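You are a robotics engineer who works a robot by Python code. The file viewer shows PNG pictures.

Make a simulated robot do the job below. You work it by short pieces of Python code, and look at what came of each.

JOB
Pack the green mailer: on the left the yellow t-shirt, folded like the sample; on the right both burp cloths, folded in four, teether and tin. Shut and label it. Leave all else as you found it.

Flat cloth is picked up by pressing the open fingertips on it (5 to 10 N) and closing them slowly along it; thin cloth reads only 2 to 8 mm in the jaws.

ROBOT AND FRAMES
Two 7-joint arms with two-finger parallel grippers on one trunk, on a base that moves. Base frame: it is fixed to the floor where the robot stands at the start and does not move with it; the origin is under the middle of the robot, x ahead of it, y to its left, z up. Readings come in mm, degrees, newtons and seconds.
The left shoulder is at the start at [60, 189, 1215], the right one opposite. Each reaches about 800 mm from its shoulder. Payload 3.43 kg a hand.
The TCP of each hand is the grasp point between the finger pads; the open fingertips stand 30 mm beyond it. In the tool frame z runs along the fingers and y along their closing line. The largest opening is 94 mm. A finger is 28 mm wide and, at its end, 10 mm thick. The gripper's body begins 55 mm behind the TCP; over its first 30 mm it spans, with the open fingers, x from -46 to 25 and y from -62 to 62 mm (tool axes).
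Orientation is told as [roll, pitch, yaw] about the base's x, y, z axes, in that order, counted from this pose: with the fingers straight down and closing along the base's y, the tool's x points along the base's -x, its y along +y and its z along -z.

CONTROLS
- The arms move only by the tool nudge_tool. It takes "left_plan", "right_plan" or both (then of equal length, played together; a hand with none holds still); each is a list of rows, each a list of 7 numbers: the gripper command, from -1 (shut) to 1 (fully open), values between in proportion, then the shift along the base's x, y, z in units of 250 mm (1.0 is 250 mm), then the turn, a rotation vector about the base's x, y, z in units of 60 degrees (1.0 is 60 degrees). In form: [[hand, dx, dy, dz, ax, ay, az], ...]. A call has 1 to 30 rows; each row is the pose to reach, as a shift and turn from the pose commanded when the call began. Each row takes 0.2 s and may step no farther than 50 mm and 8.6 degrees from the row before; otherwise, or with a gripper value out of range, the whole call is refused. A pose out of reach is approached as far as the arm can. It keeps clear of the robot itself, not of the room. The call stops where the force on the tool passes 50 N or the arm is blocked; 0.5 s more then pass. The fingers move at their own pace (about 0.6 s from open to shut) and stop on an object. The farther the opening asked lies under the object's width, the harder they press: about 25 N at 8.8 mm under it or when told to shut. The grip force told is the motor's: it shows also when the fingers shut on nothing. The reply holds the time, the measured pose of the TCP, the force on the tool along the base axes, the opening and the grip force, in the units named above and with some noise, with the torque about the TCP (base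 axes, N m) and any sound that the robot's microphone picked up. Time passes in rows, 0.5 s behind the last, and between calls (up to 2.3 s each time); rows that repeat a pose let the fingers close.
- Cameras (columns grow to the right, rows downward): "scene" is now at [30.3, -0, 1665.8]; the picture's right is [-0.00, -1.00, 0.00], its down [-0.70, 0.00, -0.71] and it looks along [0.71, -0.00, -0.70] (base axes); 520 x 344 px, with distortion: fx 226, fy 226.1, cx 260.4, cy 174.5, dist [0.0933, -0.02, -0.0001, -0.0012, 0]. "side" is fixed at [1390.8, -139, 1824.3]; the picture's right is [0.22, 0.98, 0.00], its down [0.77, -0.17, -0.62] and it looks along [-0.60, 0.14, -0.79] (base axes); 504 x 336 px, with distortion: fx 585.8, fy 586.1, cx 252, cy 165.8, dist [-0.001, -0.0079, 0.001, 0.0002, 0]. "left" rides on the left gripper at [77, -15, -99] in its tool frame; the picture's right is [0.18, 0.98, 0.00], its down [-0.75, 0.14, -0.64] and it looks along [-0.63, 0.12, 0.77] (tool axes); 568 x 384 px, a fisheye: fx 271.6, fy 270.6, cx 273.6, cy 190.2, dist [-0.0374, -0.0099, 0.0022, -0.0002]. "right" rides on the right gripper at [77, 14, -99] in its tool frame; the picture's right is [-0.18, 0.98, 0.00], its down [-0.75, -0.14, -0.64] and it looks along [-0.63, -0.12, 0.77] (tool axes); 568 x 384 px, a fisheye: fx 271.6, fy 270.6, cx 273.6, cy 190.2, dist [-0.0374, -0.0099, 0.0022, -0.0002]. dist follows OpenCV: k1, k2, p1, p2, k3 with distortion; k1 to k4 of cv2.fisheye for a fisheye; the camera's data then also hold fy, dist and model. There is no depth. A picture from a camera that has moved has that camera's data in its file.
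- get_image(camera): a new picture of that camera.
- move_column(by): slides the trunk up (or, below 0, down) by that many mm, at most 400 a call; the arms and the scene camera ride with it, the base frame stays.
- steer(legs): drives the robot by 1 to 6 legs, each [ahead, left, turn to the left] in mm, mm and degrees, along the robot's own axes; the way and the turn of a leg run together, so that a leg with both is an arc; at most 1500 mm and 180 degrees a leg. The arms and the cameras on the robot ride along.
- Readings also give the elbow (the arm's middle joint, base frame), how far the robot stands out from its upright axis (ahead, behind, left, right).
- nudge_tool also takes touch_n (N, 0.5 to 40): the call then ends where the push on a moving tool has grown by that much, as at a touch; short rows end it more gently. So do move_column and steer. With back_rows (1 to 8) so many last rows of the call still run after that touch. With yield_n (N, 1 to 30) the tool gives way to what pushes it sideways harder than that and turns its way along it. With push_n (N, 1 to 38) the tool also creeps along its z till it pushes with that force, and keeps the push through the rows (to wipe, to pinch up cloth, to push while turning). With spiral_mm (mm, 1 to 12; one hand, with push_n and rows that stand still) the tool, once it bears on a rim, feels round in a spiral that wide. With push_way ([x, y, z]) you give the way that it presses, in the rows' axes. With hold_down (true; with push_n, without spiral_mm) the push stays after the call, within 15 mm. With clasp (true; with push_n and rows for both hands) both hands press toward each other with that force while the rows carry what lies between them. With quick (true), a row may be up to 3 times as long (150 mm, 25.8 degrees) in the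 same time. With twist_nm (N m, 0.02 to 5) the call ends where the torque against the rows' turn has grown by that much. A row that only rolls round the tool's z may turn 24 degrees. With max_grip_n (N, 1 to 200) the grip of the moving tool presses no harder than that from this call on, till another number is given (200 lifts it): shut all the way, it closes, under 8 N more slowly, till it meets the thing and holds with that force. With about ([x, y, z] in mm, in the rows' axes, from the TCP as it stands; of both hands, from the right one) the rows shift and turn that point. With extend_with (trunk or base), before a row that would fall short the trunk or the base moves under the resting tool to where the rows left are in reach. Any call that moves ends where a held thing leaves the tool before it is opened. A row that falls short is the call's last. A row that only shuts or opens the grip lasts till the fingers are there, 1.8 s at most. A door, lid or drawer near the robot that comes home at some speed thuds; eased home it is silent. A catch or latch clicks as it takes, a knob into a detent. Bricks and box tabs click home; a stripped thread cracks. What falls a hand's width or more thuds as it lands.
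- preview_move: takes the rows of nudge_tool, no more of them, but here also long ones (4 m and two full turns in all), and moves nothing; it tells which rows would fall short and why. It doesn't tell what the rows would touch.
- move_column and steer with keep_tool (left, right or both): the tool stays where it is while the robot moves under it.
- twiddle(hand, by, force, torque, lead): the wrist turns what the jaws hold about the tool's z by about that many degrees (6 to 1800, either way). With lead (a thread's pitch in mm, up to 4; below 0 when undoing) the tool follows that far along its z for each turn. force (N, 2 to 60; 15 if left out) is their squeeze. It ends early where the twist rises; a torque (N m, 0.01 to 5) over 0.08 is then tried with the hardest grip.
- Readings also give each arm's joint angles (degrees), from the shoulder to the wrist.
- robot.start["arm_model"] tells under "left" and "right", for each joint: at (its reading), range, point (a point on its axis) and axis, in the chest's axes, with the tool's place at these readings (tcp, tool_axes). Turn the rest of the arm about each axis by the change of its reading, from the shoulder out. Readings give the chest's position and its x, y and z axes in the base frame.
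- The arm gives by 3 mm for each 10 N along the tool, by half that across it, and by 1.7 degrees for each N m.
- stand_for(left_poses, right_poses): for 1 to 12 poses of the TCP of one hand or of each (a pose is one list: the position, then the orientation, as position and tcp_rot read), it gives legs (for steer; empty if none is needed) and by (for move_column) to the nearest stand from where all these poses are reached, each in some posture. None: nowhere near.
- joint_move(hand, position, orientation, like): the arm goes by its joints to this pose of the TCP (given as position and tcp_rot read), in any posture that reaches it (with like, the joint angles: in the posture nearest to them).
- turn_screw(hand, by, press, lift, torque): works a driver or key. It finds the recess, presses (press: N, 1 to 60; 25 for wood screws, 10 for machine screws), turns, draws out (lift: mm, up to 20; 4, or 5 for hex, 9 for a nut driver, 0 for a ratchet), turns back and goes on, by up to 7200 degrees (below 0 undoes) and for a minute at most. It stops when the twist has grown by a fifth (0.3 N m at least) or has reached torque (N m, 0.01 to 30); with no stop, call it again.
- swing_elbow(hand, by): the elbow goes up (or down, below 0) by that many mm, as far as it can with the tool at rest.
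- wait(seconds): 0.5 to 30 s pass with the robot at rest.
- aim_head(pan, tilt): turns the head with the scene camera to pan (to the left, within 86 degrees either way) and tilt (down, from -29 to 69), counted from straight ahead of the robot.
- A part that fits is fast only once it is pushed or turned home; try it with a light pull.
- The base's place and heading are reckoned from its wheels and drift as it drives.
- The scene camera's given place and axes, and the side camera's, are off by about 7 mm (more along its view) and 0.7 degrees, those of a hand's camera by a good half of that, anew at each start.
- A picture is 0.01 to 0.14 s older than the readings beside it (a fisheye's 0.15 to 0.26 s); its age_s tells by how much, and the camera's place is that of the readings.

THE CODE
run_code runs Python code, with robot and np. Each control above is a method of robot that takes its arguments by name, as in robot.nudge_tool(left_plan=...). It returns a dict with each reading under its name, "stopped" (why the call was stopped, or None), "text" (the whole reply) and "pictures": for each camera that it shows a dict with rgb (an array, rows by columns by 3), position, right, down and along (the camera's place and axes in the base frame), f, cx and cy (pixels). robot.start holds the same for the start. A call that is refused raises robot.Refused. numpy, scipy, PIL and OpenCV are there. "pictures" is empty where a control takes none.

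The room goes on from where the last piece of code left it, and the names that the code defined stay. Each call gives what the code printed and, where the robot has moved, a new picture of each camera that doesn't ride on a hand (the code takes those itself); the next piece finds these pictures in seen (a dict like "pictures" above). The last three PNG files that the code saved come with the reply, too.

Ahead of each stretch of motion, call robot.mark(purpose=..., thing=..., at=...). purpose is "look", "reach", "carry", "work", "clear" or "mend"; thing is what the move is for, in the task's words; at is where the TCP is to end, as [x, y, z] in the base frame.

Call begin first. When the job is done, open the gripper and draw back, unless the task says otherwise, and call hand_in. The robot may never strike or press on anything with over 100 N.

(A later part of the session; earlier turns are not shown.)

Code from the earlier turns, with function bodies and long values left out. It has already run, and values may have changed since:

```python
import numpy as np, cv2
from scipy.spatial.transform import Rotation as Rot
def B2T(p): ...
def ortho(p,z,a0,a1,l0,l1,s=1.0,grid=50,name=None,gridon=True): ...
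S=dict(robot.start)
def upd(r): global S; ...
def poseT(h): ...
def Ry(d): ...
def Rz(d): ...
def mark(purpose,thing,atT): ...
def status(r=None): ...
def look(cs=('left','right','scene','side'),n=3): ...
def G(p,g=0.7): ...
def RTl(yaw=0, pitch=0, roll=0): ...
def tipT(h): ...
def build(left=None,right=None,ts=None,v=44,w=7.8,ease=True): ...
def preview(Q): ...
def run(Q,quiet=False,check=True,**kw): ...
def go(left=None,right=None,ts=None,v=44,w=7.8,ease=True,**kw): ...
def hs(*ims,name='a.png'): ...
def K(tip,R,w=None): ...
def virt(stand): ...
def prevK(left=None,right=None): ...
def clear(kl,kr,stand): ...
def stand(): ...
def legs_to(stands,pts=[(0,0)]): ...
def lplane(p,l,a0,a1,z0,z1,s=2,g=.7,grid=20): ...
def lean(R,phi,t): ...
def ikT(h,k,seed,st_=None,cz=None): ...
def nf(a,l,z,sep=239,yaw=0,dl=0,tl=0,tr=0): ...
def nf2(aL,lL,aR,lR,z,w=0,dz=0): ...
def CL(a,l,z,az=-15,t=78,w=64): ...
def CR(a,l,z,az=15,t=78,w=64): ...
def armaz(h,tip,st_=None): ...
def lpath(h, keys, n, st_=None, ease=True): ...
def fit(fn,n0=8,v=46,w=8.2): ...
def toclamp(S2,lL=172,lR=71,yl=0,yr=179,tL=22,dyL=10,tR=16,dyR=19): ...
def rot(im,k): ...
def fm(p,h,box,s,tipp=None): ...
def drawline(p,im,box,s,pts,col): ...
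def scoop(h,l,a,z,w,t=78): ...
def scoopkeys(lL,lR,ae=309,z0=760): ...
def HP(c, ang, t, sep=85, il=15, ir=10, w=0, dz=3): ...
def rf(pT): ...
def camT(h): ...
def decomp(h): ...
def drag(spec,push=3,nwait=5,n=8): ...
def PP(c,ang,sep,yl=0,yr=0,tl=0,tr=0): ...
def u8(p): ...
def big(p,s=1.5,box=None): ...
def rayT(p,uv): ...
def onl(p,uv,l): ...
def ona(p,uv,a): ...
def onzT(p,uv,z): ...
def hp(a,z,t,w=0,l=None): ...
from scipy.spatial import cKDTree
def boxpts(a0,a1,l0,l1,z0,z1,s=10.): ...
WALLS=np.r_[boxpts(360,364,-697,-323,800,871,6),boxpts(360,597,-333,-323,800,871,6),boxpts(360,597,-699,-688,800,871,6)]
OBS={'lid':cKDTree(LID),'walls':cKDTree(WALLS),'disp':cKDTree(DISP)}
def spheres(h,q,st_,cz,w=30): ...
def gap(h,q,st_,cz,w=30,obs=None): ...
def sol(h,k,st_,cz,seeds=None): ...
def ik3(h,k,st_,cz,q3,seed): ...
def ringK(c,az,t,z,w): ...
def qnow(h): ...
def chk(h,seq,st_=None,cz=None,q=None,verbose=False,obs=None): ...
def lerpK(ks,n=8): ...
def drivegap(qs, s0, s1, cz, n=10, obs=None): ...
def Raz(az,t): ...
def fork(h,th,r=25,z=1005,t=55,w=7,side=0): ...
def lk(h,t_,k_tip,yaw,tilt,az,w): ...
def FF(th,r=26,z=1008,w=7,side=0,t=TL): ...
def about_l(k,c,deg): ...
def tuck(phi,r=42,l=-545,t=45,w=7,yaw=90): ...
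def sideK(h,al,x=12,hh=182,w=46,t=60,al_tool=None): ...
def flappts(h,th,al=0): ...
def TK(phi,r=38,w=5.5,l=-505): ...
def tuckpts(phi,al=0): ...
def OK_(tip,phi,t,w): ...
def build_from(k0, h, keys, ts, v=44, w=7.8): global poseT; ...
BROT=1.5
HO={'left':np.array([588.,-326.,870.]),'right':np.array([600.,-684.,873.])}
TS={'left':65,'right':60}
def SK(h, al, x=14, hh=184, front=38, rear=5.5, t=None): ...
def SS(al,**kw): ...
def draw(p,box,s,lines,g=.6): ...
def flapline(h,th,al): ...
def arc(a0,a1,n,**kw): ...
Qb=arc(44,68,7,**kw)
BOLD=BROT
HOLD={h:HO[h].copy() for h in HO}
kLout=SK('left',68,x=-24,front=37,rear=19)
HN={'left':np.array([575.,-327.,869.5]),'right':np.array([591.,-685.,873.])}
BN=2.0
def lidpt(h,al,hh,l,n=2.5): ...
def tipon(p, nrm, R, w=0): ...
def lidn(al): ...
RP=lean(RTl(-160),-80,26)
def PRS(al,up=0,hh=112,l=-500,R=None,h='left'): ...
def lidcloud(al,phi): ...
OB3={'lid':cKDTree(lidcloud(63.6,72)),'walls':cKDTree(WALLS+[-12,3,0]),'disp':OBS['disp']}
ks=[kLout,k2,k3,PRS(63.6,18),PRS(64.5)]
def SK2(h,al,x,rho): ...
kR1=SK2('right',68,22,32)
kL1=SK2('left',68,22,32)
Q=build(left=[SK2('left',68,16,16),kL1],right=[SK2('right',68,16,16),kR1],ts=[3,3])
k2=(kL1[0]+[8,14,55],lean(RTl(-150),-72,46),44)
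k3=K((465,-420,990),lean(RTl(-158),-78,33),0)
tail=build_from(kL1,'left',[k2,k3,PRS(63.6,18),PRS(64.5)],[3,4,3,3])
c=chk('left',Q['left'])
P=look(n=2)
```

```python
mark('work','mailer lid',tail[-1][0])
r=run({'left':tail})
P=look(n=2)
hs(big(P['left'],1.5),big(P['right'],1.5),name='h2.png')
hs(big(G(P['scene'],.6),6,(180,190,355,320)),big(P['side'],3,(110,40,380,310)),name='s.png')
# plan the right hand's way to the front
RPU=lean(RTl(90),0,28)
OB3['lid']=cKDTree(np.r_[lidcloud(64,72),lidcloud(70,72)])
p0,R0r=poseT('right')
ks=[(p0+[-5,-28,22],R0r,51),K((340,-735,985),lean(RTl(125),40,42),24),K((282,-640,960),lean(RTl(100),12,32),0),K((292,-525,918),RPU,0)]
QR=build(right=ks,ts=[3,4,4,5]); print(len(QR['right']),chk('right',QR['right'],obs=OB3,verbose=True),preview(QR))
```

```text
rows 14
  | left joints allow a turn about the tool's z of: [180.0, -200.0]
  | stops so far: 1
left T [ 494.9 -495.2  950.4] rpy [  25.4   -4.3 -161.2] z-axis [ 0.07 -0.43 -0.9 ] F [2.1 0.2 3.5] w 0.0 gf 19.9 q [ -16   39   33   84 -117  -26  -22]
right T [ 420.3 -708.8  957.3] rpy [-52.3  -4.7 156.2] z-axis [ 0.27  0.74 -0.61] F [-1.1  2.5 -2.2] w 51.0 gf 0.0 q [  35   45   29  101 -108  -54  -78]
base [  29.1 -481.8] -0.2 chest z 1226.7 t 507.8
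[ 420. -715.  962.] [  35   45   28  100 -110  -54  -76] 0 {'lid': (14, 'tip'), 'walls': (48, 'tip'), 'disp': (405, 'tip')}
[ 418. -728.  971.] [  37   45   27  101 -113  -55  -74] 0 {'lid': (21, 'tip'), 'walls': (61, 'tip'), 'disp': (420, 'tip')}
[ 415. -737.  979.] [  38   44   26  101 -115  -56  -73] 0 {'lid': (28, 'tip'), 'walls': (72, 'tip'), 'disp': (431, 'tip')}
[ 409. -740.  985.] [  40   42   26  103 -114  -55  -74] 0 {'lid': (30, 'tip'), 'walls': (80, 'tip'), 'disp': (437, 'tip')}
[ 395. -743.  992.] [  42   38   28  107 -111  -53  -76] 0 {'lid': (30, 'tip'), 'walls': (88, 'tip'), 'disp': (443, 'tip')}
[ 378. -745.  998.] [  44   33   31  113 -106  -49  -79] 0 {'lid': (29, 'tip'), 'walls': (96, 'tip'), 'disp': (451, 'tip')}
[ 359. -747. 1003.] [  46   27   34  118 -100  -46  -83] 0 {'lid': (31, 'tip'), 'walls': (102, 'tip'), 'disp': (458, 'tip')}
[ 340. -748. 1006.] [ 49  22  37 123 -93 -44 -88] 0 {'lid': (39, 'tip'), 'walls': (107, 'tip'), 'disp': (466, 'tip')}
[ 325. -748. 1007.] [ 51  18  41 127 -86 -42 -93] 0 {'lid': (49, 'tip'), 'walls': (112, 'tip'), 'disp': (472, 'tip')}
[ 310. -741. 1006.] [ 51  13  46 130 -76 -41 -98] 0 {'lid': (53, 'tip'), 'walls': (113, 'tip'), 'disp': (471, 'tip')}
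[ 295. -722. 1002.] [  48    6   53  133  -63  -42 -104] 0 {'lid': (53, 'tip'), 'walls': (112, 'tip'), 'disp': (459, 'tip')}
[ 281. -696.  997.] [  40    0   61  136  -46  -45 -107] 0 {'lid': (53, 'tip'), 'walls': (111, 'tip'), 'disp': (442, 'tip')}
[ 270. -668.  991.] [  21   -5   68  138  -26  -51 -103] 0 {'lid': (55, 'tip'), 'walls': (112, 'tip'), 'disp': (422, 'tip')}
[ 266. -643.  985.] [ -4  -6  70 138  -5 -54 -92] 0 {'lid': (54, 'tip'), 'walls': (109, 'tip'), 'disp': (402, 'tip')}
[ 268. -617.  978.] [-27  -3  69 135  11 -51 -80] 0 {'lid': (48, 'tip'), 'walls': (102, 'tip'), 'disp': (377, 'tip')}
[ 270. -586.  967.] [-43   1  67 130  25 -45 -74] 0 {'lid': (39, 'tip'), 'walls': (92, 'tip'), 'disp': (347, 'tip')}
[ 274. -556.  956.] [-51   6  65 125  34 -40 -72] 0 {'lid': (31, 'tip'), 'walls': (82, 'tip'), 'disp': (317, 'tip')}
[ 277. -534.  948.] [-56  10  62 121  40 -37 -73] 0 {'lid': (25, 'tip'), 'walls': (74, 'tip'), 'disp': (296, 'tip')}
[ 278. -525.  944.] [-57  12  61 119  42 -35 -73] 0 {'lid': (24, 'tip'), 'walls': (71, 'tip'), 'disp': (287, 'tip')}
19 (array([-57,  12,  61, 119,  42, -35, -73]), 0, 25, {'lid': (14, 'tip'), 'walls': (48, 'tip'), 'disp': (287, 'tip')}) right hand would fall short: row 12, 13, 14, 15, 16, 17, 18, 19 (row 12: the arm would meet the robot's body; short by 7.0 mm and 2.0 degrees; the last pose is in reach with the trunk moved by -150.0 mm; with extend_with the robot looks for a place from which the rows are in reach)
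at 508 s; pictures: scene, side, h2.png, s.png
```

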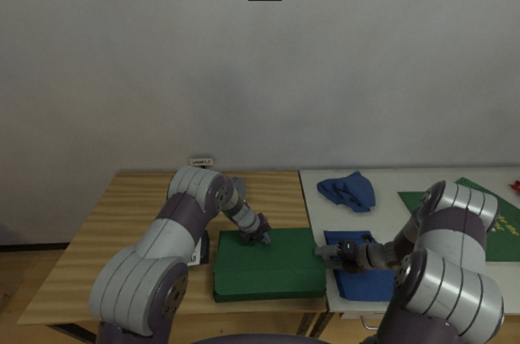

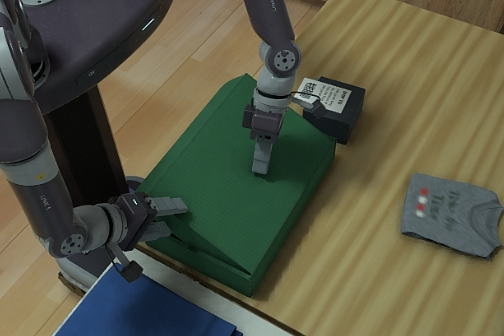

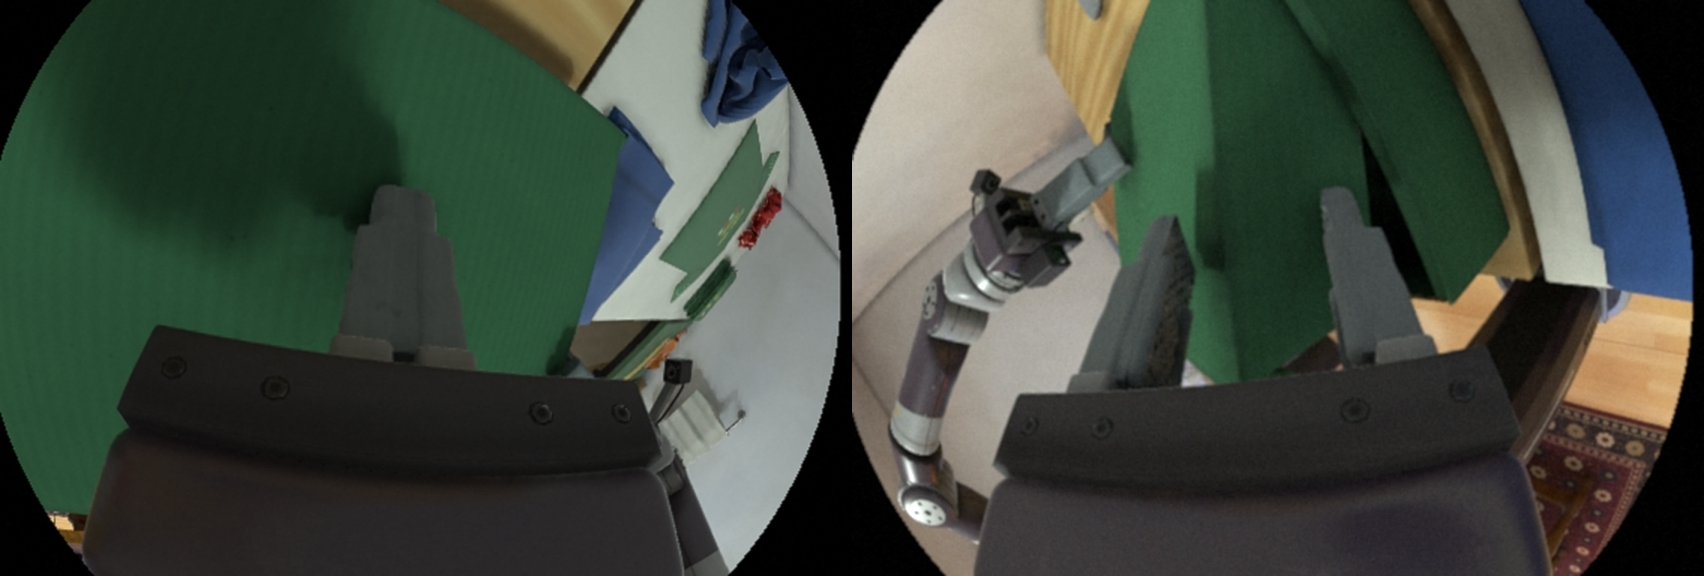

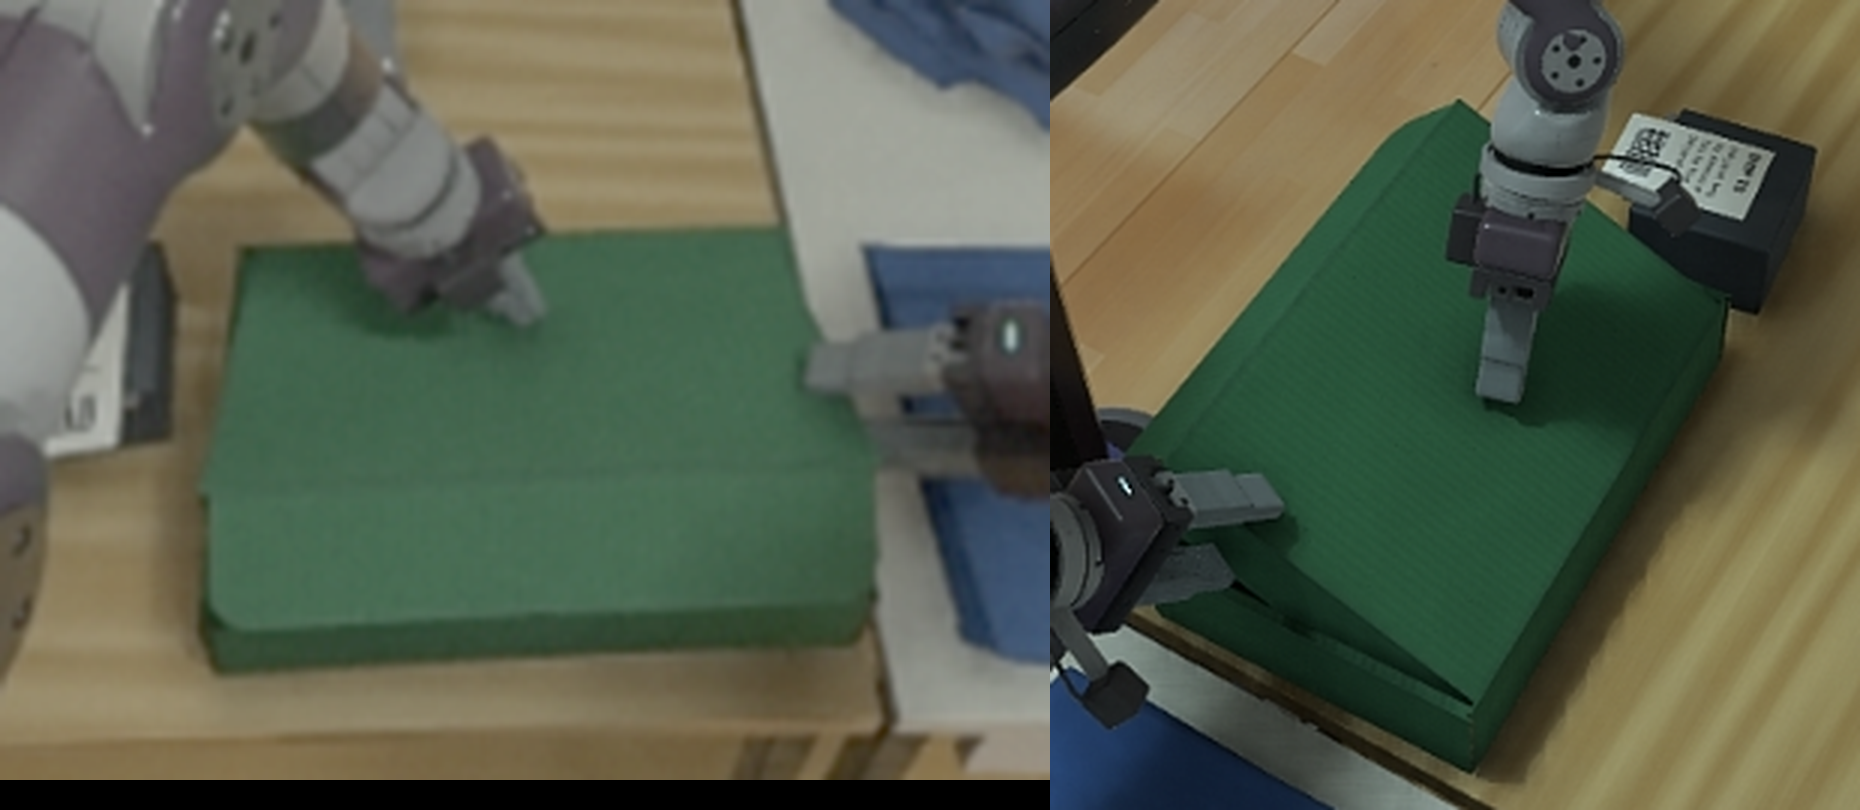

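```python
SL=(-62,-480,0); V=virt(SL)
kout=(p0+[-5,-30,24],R0r,51)
koutT=(kout[0]+[SL[0]-stand()[0],SL[1]-stand()[1],0],R0r,51)
RPU=lean(RTl(90),0,26)
ks=[K((290,-690,950),lean(RTl(118),30,38),16),K((286,-590,925),lean(RTl(98),8,29),0),K((292,-520,912),RPU,0),K((348,-520,885),RPU,0)]
seq=lerpK([koutT]+ks,4); qR=ikT('right',kout,qnow('right'))[0]
print(chk('right',seq[:12],SL,q=qR,obs=OB3))
print(prevK(right=[kout]+[V(k) for k in ks]))
print(ikT('left',(poseT('left')[0],poseT('left')[1]),qnow('left'),SL),ikT('left',PRS(88),qnow('left'),SL))
print(clear(PRS(75),ks[-1],SL))
```

```text
(array([-38,  24,  46, 114,  34, -29, -86]), 0, 20, {'lid': (24, 'tip'), 'walls': (66, 'tip'), 'disp': (281, 'tip')})
every row is in reach
(array([ -14,   59,   14,   67, -138,  -36,   -1]), np.float64(0.1)) (array([ -15,   60,   21,   67, -129,  -31,   -9]), np.float64(0.1))
(0, 0, 196, (np.int64(4), np.int64(4)))
at 508 s; pictures: scene, side
```

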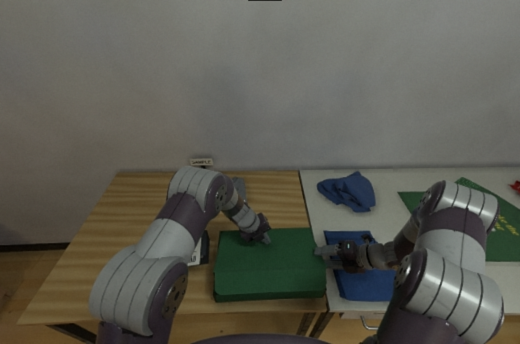

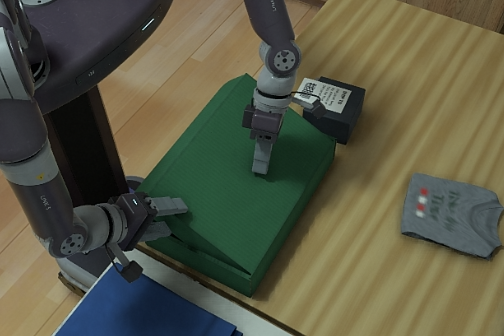

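```python
mark('reach','mailer lid front flap',ks[2][0])
r=go(right=[kout],ts=[3],quiet=True); print(B2T(S['left_force']).round(1),tipT('left'))
legs,tr=legs_to([SL]); print(legs)
r=upd(robot.steer(legs=legs,keep_tool='left')); status(r); print(tipT('left'),tipT('right'))
P=look(n=2)
hs(big(P['left'],1.5),big(P['right'],1.5),name='h2.png')
hs(big(G(P['scene'],.6),6,(180,180,355,310)),big(P['side'],3,(110,40,380,310)),name='s.png')
hs(lplane(P['right'],-686,280,520,800,1000,s=4,grid=10),name='h.png')
```

```text
[ 1.6 -0.   3.7] [ 497.0266858  -508.04388962  923.29866118]
[[-90.9971015942932, 1.6840141959293018, 0.10000000000000142]]
  | stops so far: 1
left T [ 492.3 -496.2  949.6] rpy [  25.3   -4.6 -161.3] z-axis [ 0.07 -0.43 -0.9 ] F [-0.5 -0.3  2.1] w 0.0 gf 19.5 q [ -14   58   16   67 -138  -36   -1]
right T [ 322.3 -737.3  980.8] rpy [-52.3  -4.6 156.2] z-axis [ 0.27  0.74 -0.61] F [-1.2  2.3 -2.1] w 51.0 gf 0.0 q [  40   43   26  101 -116  -56  -73]
base [ -64.4 -477.9] -0.1 chest z 1226.8 t 511.3
[ 494.39990356 -509.06420079  922.5648883 ] [ 330.50943236 -714.97412608  962.51328288]
at 511 s; pictures: scene, side, h2.png, s.png, h.png
```

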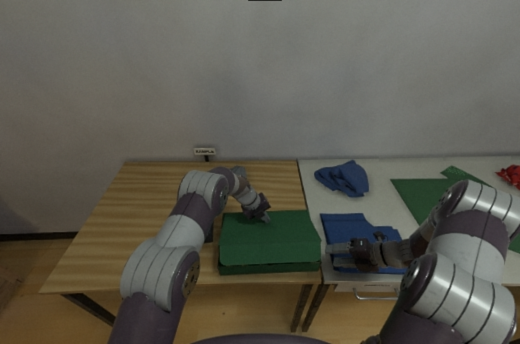

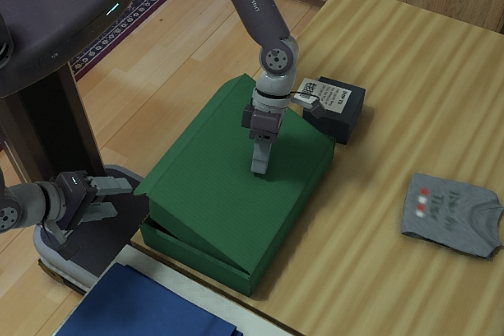

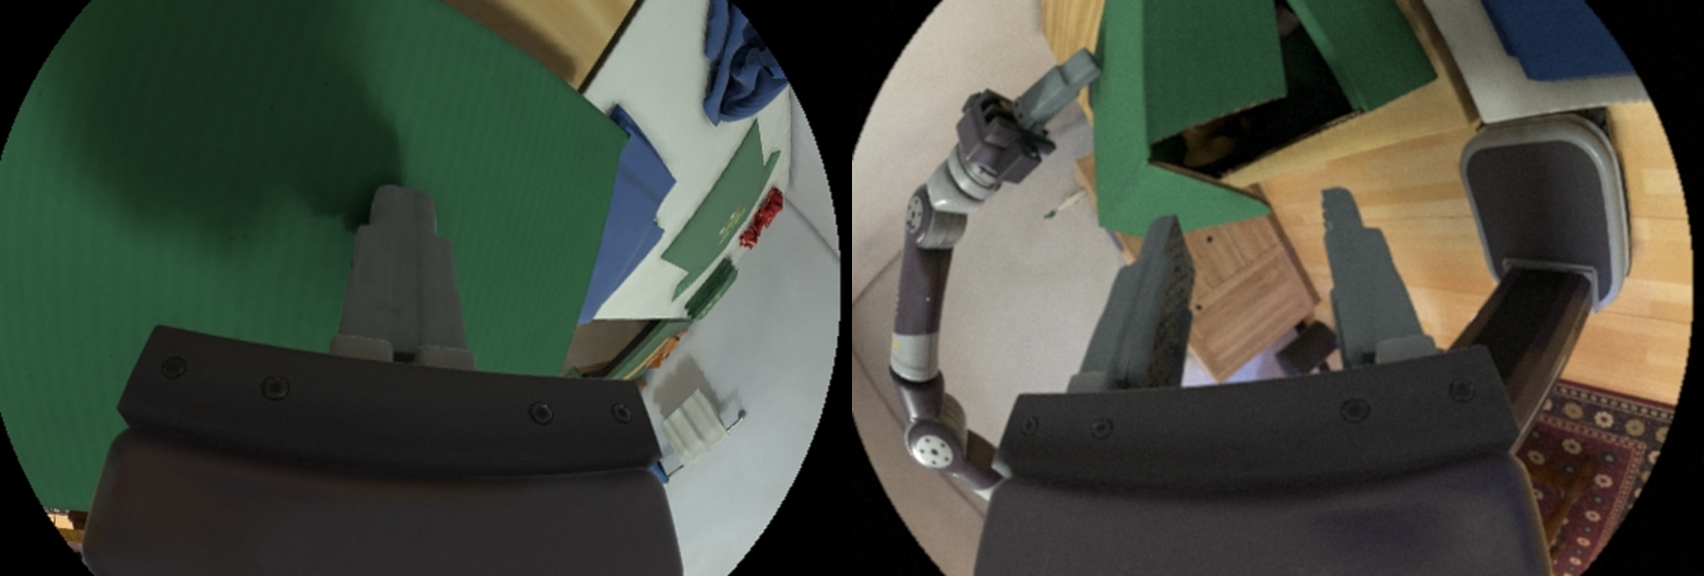

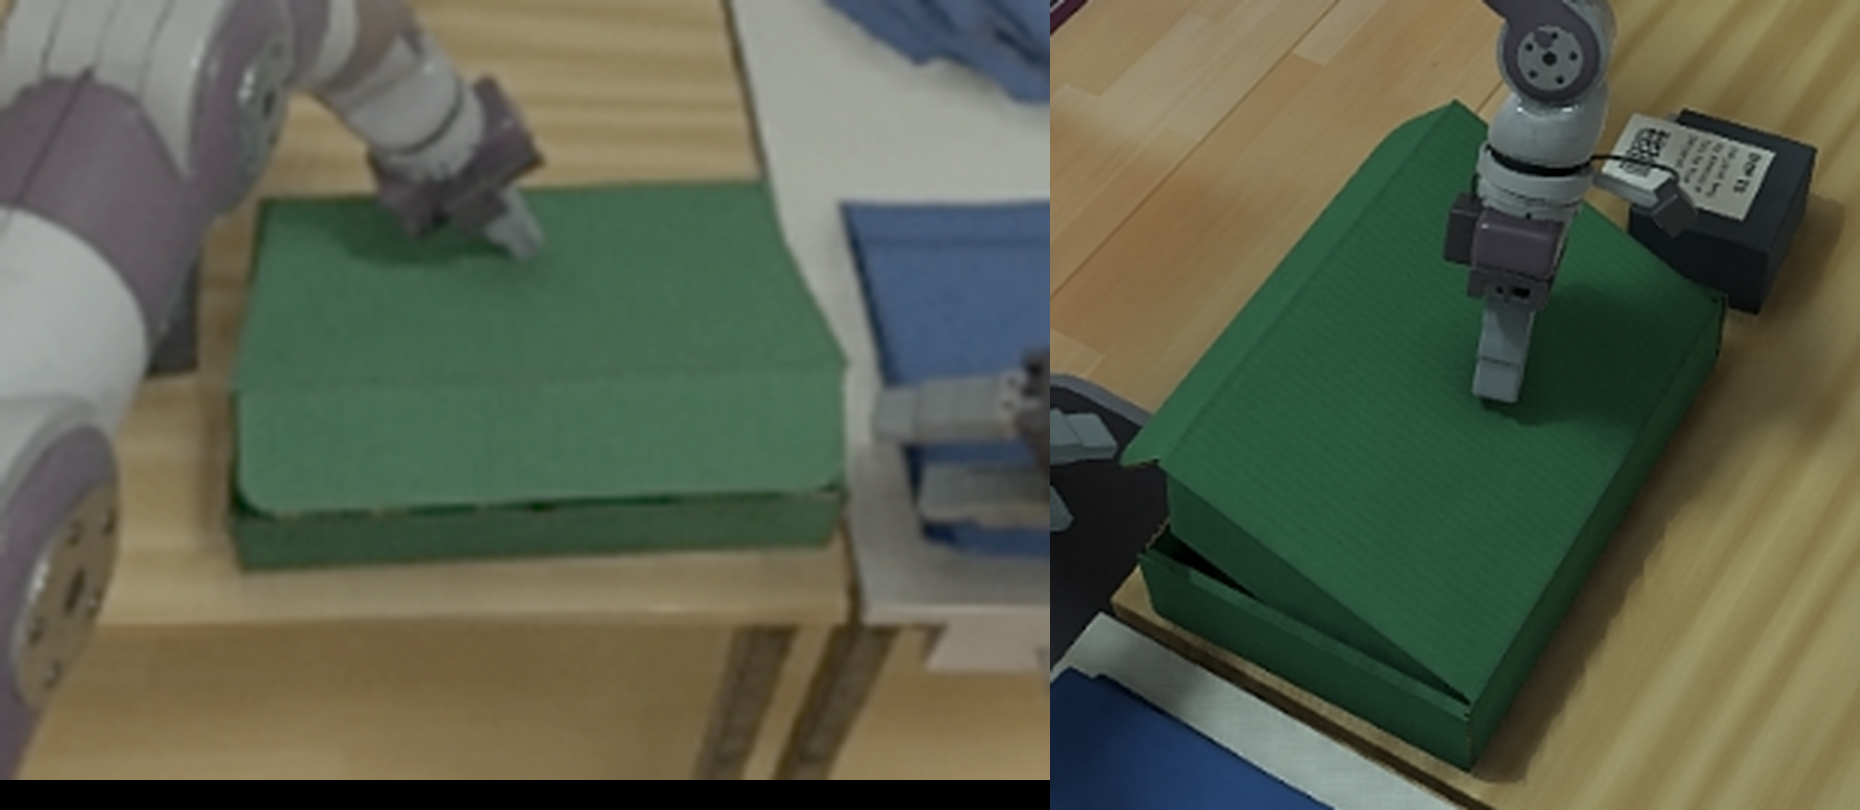

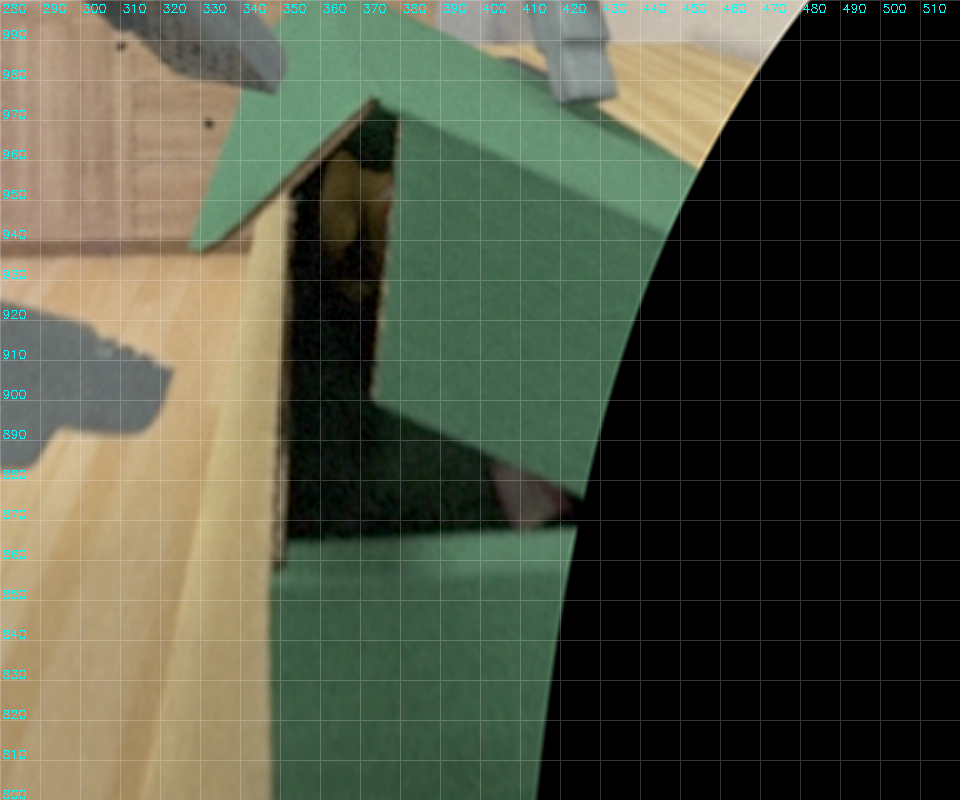

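```python
pL0,RL0=poseT('left')
def LP(al): return (pL0+(PRS(al,hh=110)[0]-PRS(65,hh=110)[0]),RL0,0)
RPU=lean(RTl(92),2,26)
ksR=[K((284,-690,950),lean(RTl(118),30,38),16),K((280,-590,925),lean(RTl(98),8,29),0),K((284,-525,912),RPU,0)]
Q=build(left=[LP(66.5),LP(68.5),LP(70)],right=ksR,ts=[5,4,4])
HN['left']=np.array([569.,-329.,869.5]); HN['right']=np.array([586.,-686.,874.]); BN=2.4
OB3['lid']=cKDTree(np.r_[lidcloud(65,66),lidcloud(70,66)]+[2,0,2]); print(chk('right',Q['right'],obs=OB3))
mark('reach','mailer lid front flap',ksR[-1][0])
r=run(Q)
P=look(); print(tipT('right'),camT('right'))
hs(big(P['left'],1.5),big(P['right'],1.5),name='h2.png')
hs(lplane(P['right'],-525,260,420,820,980,s=5,grid=10),ortho(G(P['right'],.6),873,280,400,-580,-380,s=4.5,grid=10),name='h.png')
hs(big(G(P['scene'],.6),6,(180,180,355,310)),big(P['side'],3,(110,40,380,310)),name='s.png')
```

```text
(array([-36,  21,  49, 114,  30, -30, -85]), 0, 18, {'lid': (23, 'tip'), 'walls': (72, 'tip'), 'disp': (290, 'tip')})
rows 15
  | left joints allow a turn about the tool's z of: [180.0, -170.0]
  | right joints allow a turn about the tool's z of: [300.0, -90.0]
  | stops so far: 1
left T [ 488.2 -495.6  941.8] rpy [  25.4   -4.6 -161.3] z-axis [ 0.07 -0.43 -0.9 ] F [-0.6 -0.8  4.6] w 0.0 gf 19.9 q [ -14   58   16   67 -136  -35   -2]
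right T [ 271.5 -526.   938.7] rpy [-25.9   0.2  92.2] z-axis [ 0.44  0.01 -0.9 ] F [-0.   1.1 -0.8] w 0.0 gf 20.1 q [-37  21  50 114  30 -30 -85]
base [ -64.2 -477.9] -0.1 chest z 1226.7 t 515.4
[ 284.55613981 -525.61935024  911.71343104] [ 218.60682881 -604.82519264 1021.90926993]
at 515 s; pictures: scene, side, h2.png, h.png, s.png
```

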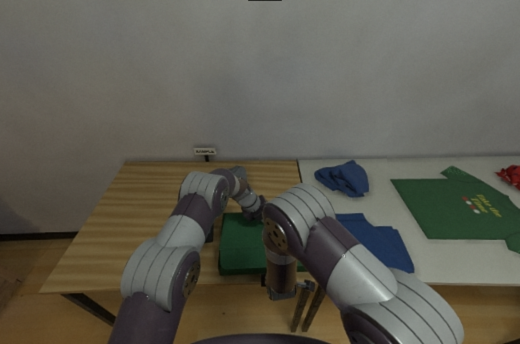

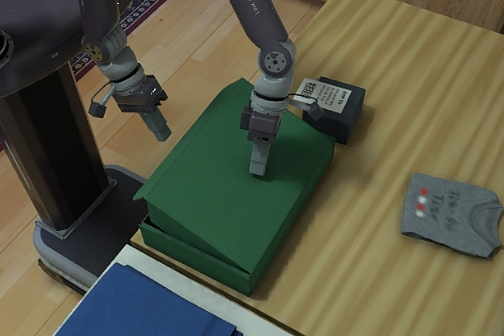

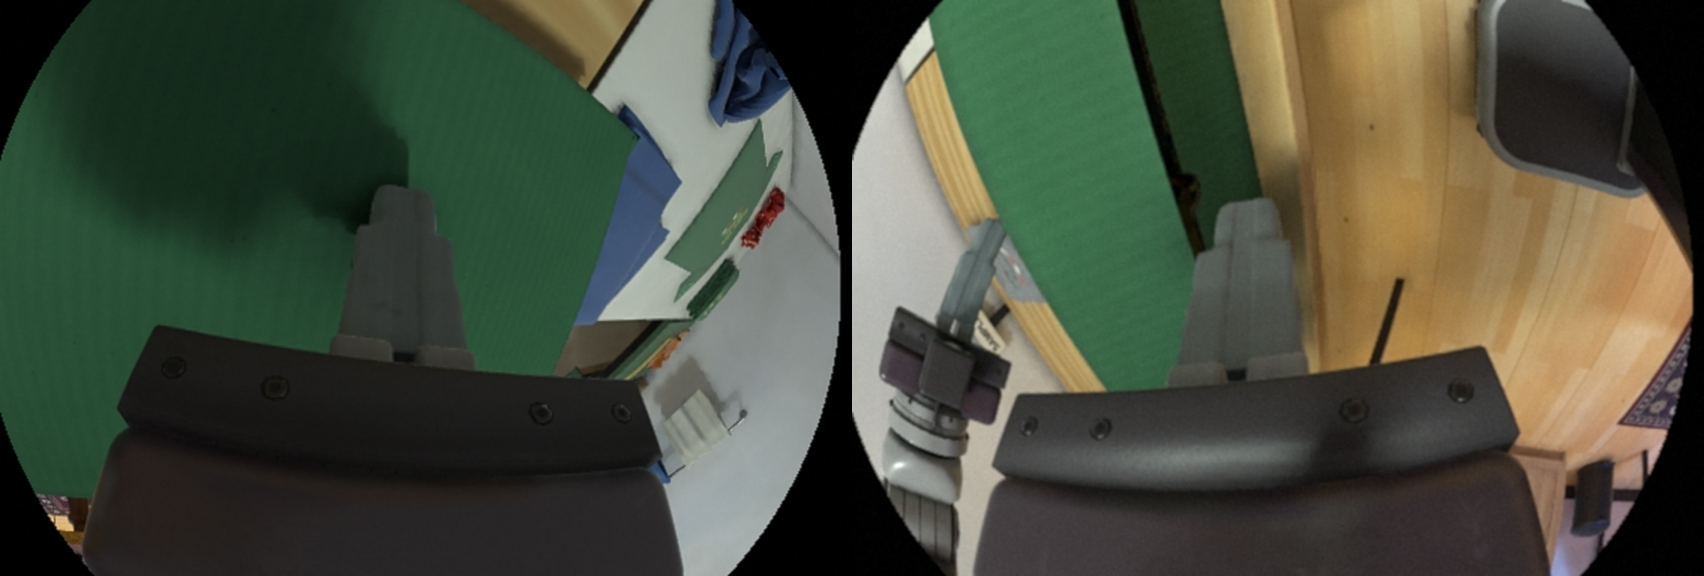

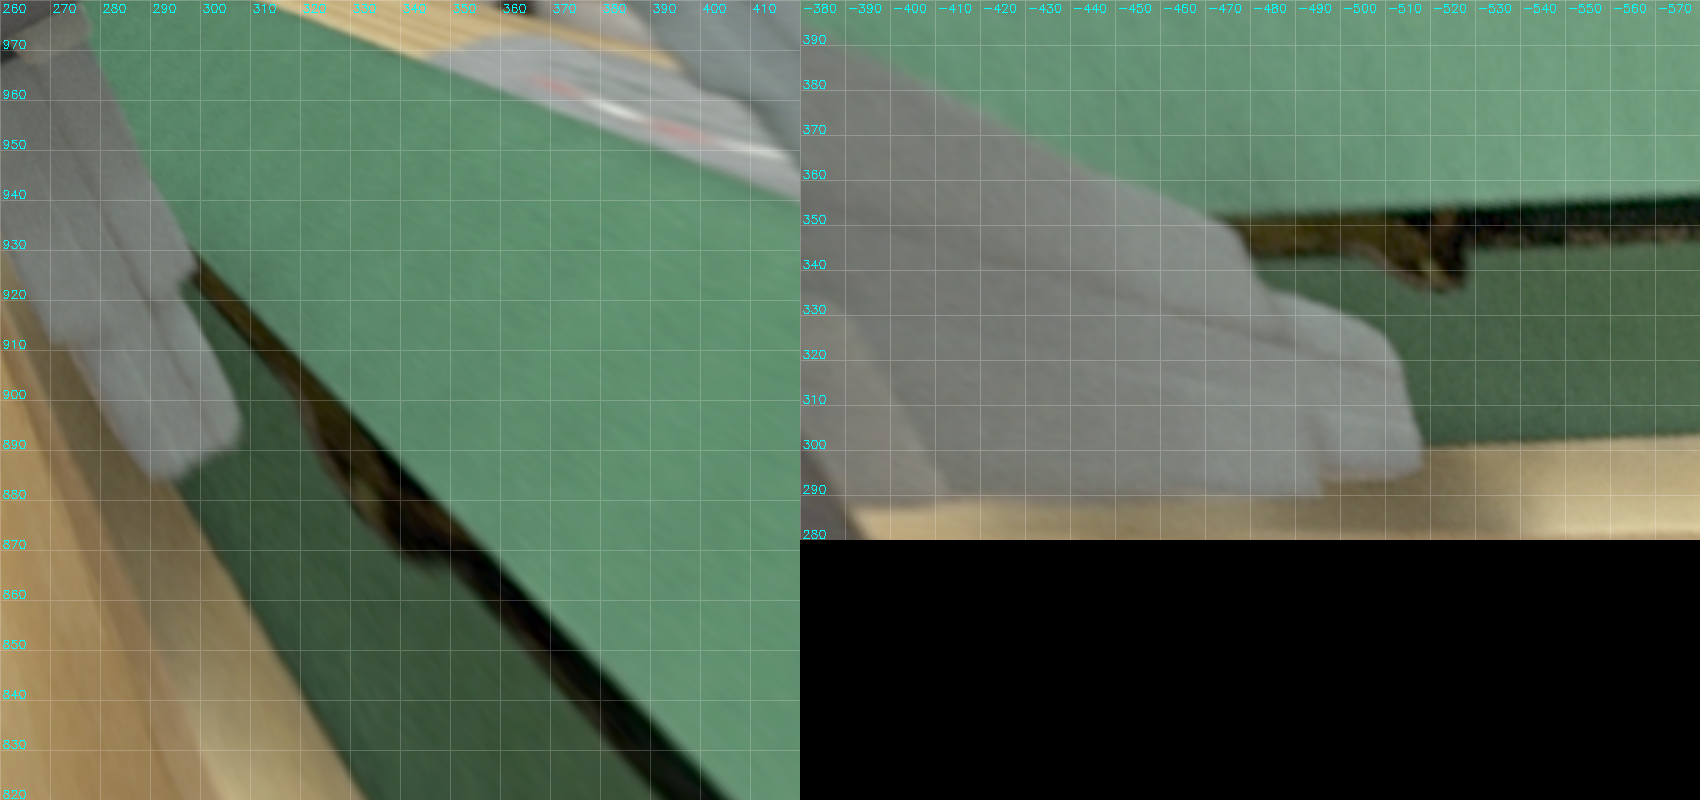

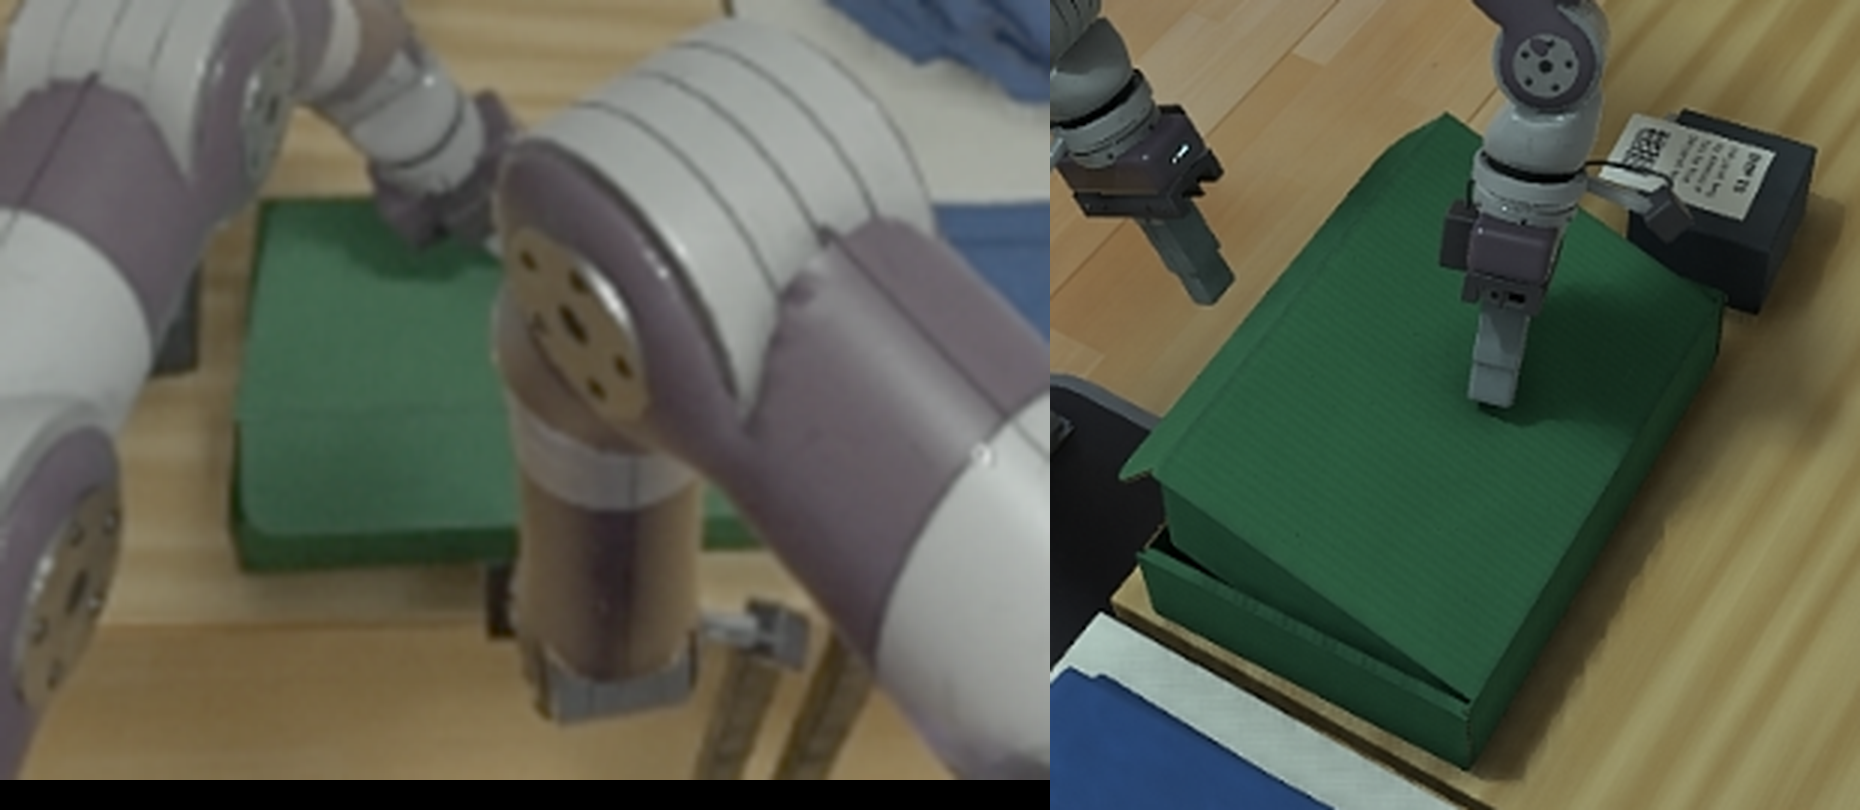

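```python
def PU(al,psi,r_=48,off=4,l=-525):
    a_,p_=np.radians(al),np.radians(psi); C=np.array([579-236*np.sin(a_),874+236*np.cos(a_)])
    Pp=C+r_*np.array([-np.sin(p_),np.cos(p_)])+off*np.array([np.cos(p_),np.sin(p_)])-[8,4]
    return K((Pp[0],l,Pp[1]),RPU,0)
keys=[(68.5,135,12),(68.5,137,4),(69.3,155,4),(70.7,172,4),(72,183,4)]
mark('work','mailer lid front flap',PU(72,183)[0])
r=go(left=[LP(al+1.5) for al,_,_ in keys],right=[PU(al,ps,off=o) for al,ps,o in keys],ts=[2,2,3,3,3])
P=look(); print(tipT('right'),camT('right'))
hs(big(P['left'],1.5),big(P['right'],1.5),name='h2.png')
hs(ortho(G(P['right'],.5),873,290,400,-640,-440,s=6,grid=10),name='h.png')
hs(big(G(P['scene'],.6),6,(180,180,355,310)),big(G(P['side'],.7),5,(110,70,280,260)),name='s.png')
```

```text
rows 13
  | left joints allow a turn about the tool's z of: [180.0, -170.0]
  | right joints allow a turn about the tool's z of: [320.0, -80.0]
  | stops so far: 1
left T [ 487.3 -495.9  935.4] rpy [  25.5   -4.4 -161.2] z-axis [ 0.07 -0.43 -0.9 ] F [ 2.4 -1.   4.1] w 0.0 gf 19.6 q [ -14   59   17   67 -136  -35   -3]
right T [ 330.1 -525.3  922.3] rpy [-26.   -0.3  91.8] z-axis [ 0.44  0.02 -0.9 ] F [-3.8  2.  -0.7] w 0.0 gf 19.9 q [-30  29  45 105  28 -25 -91]
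base [ -64.2 -477.9] -0.1 chest z 1226.7 t 518.4
[ 343.265111   -524.73928089  895.33654822] [ 276.60288418 -604.44641392 1004.73910972]
at 518 s; pictures: scene, side, h2.png, h.png, s.png
```

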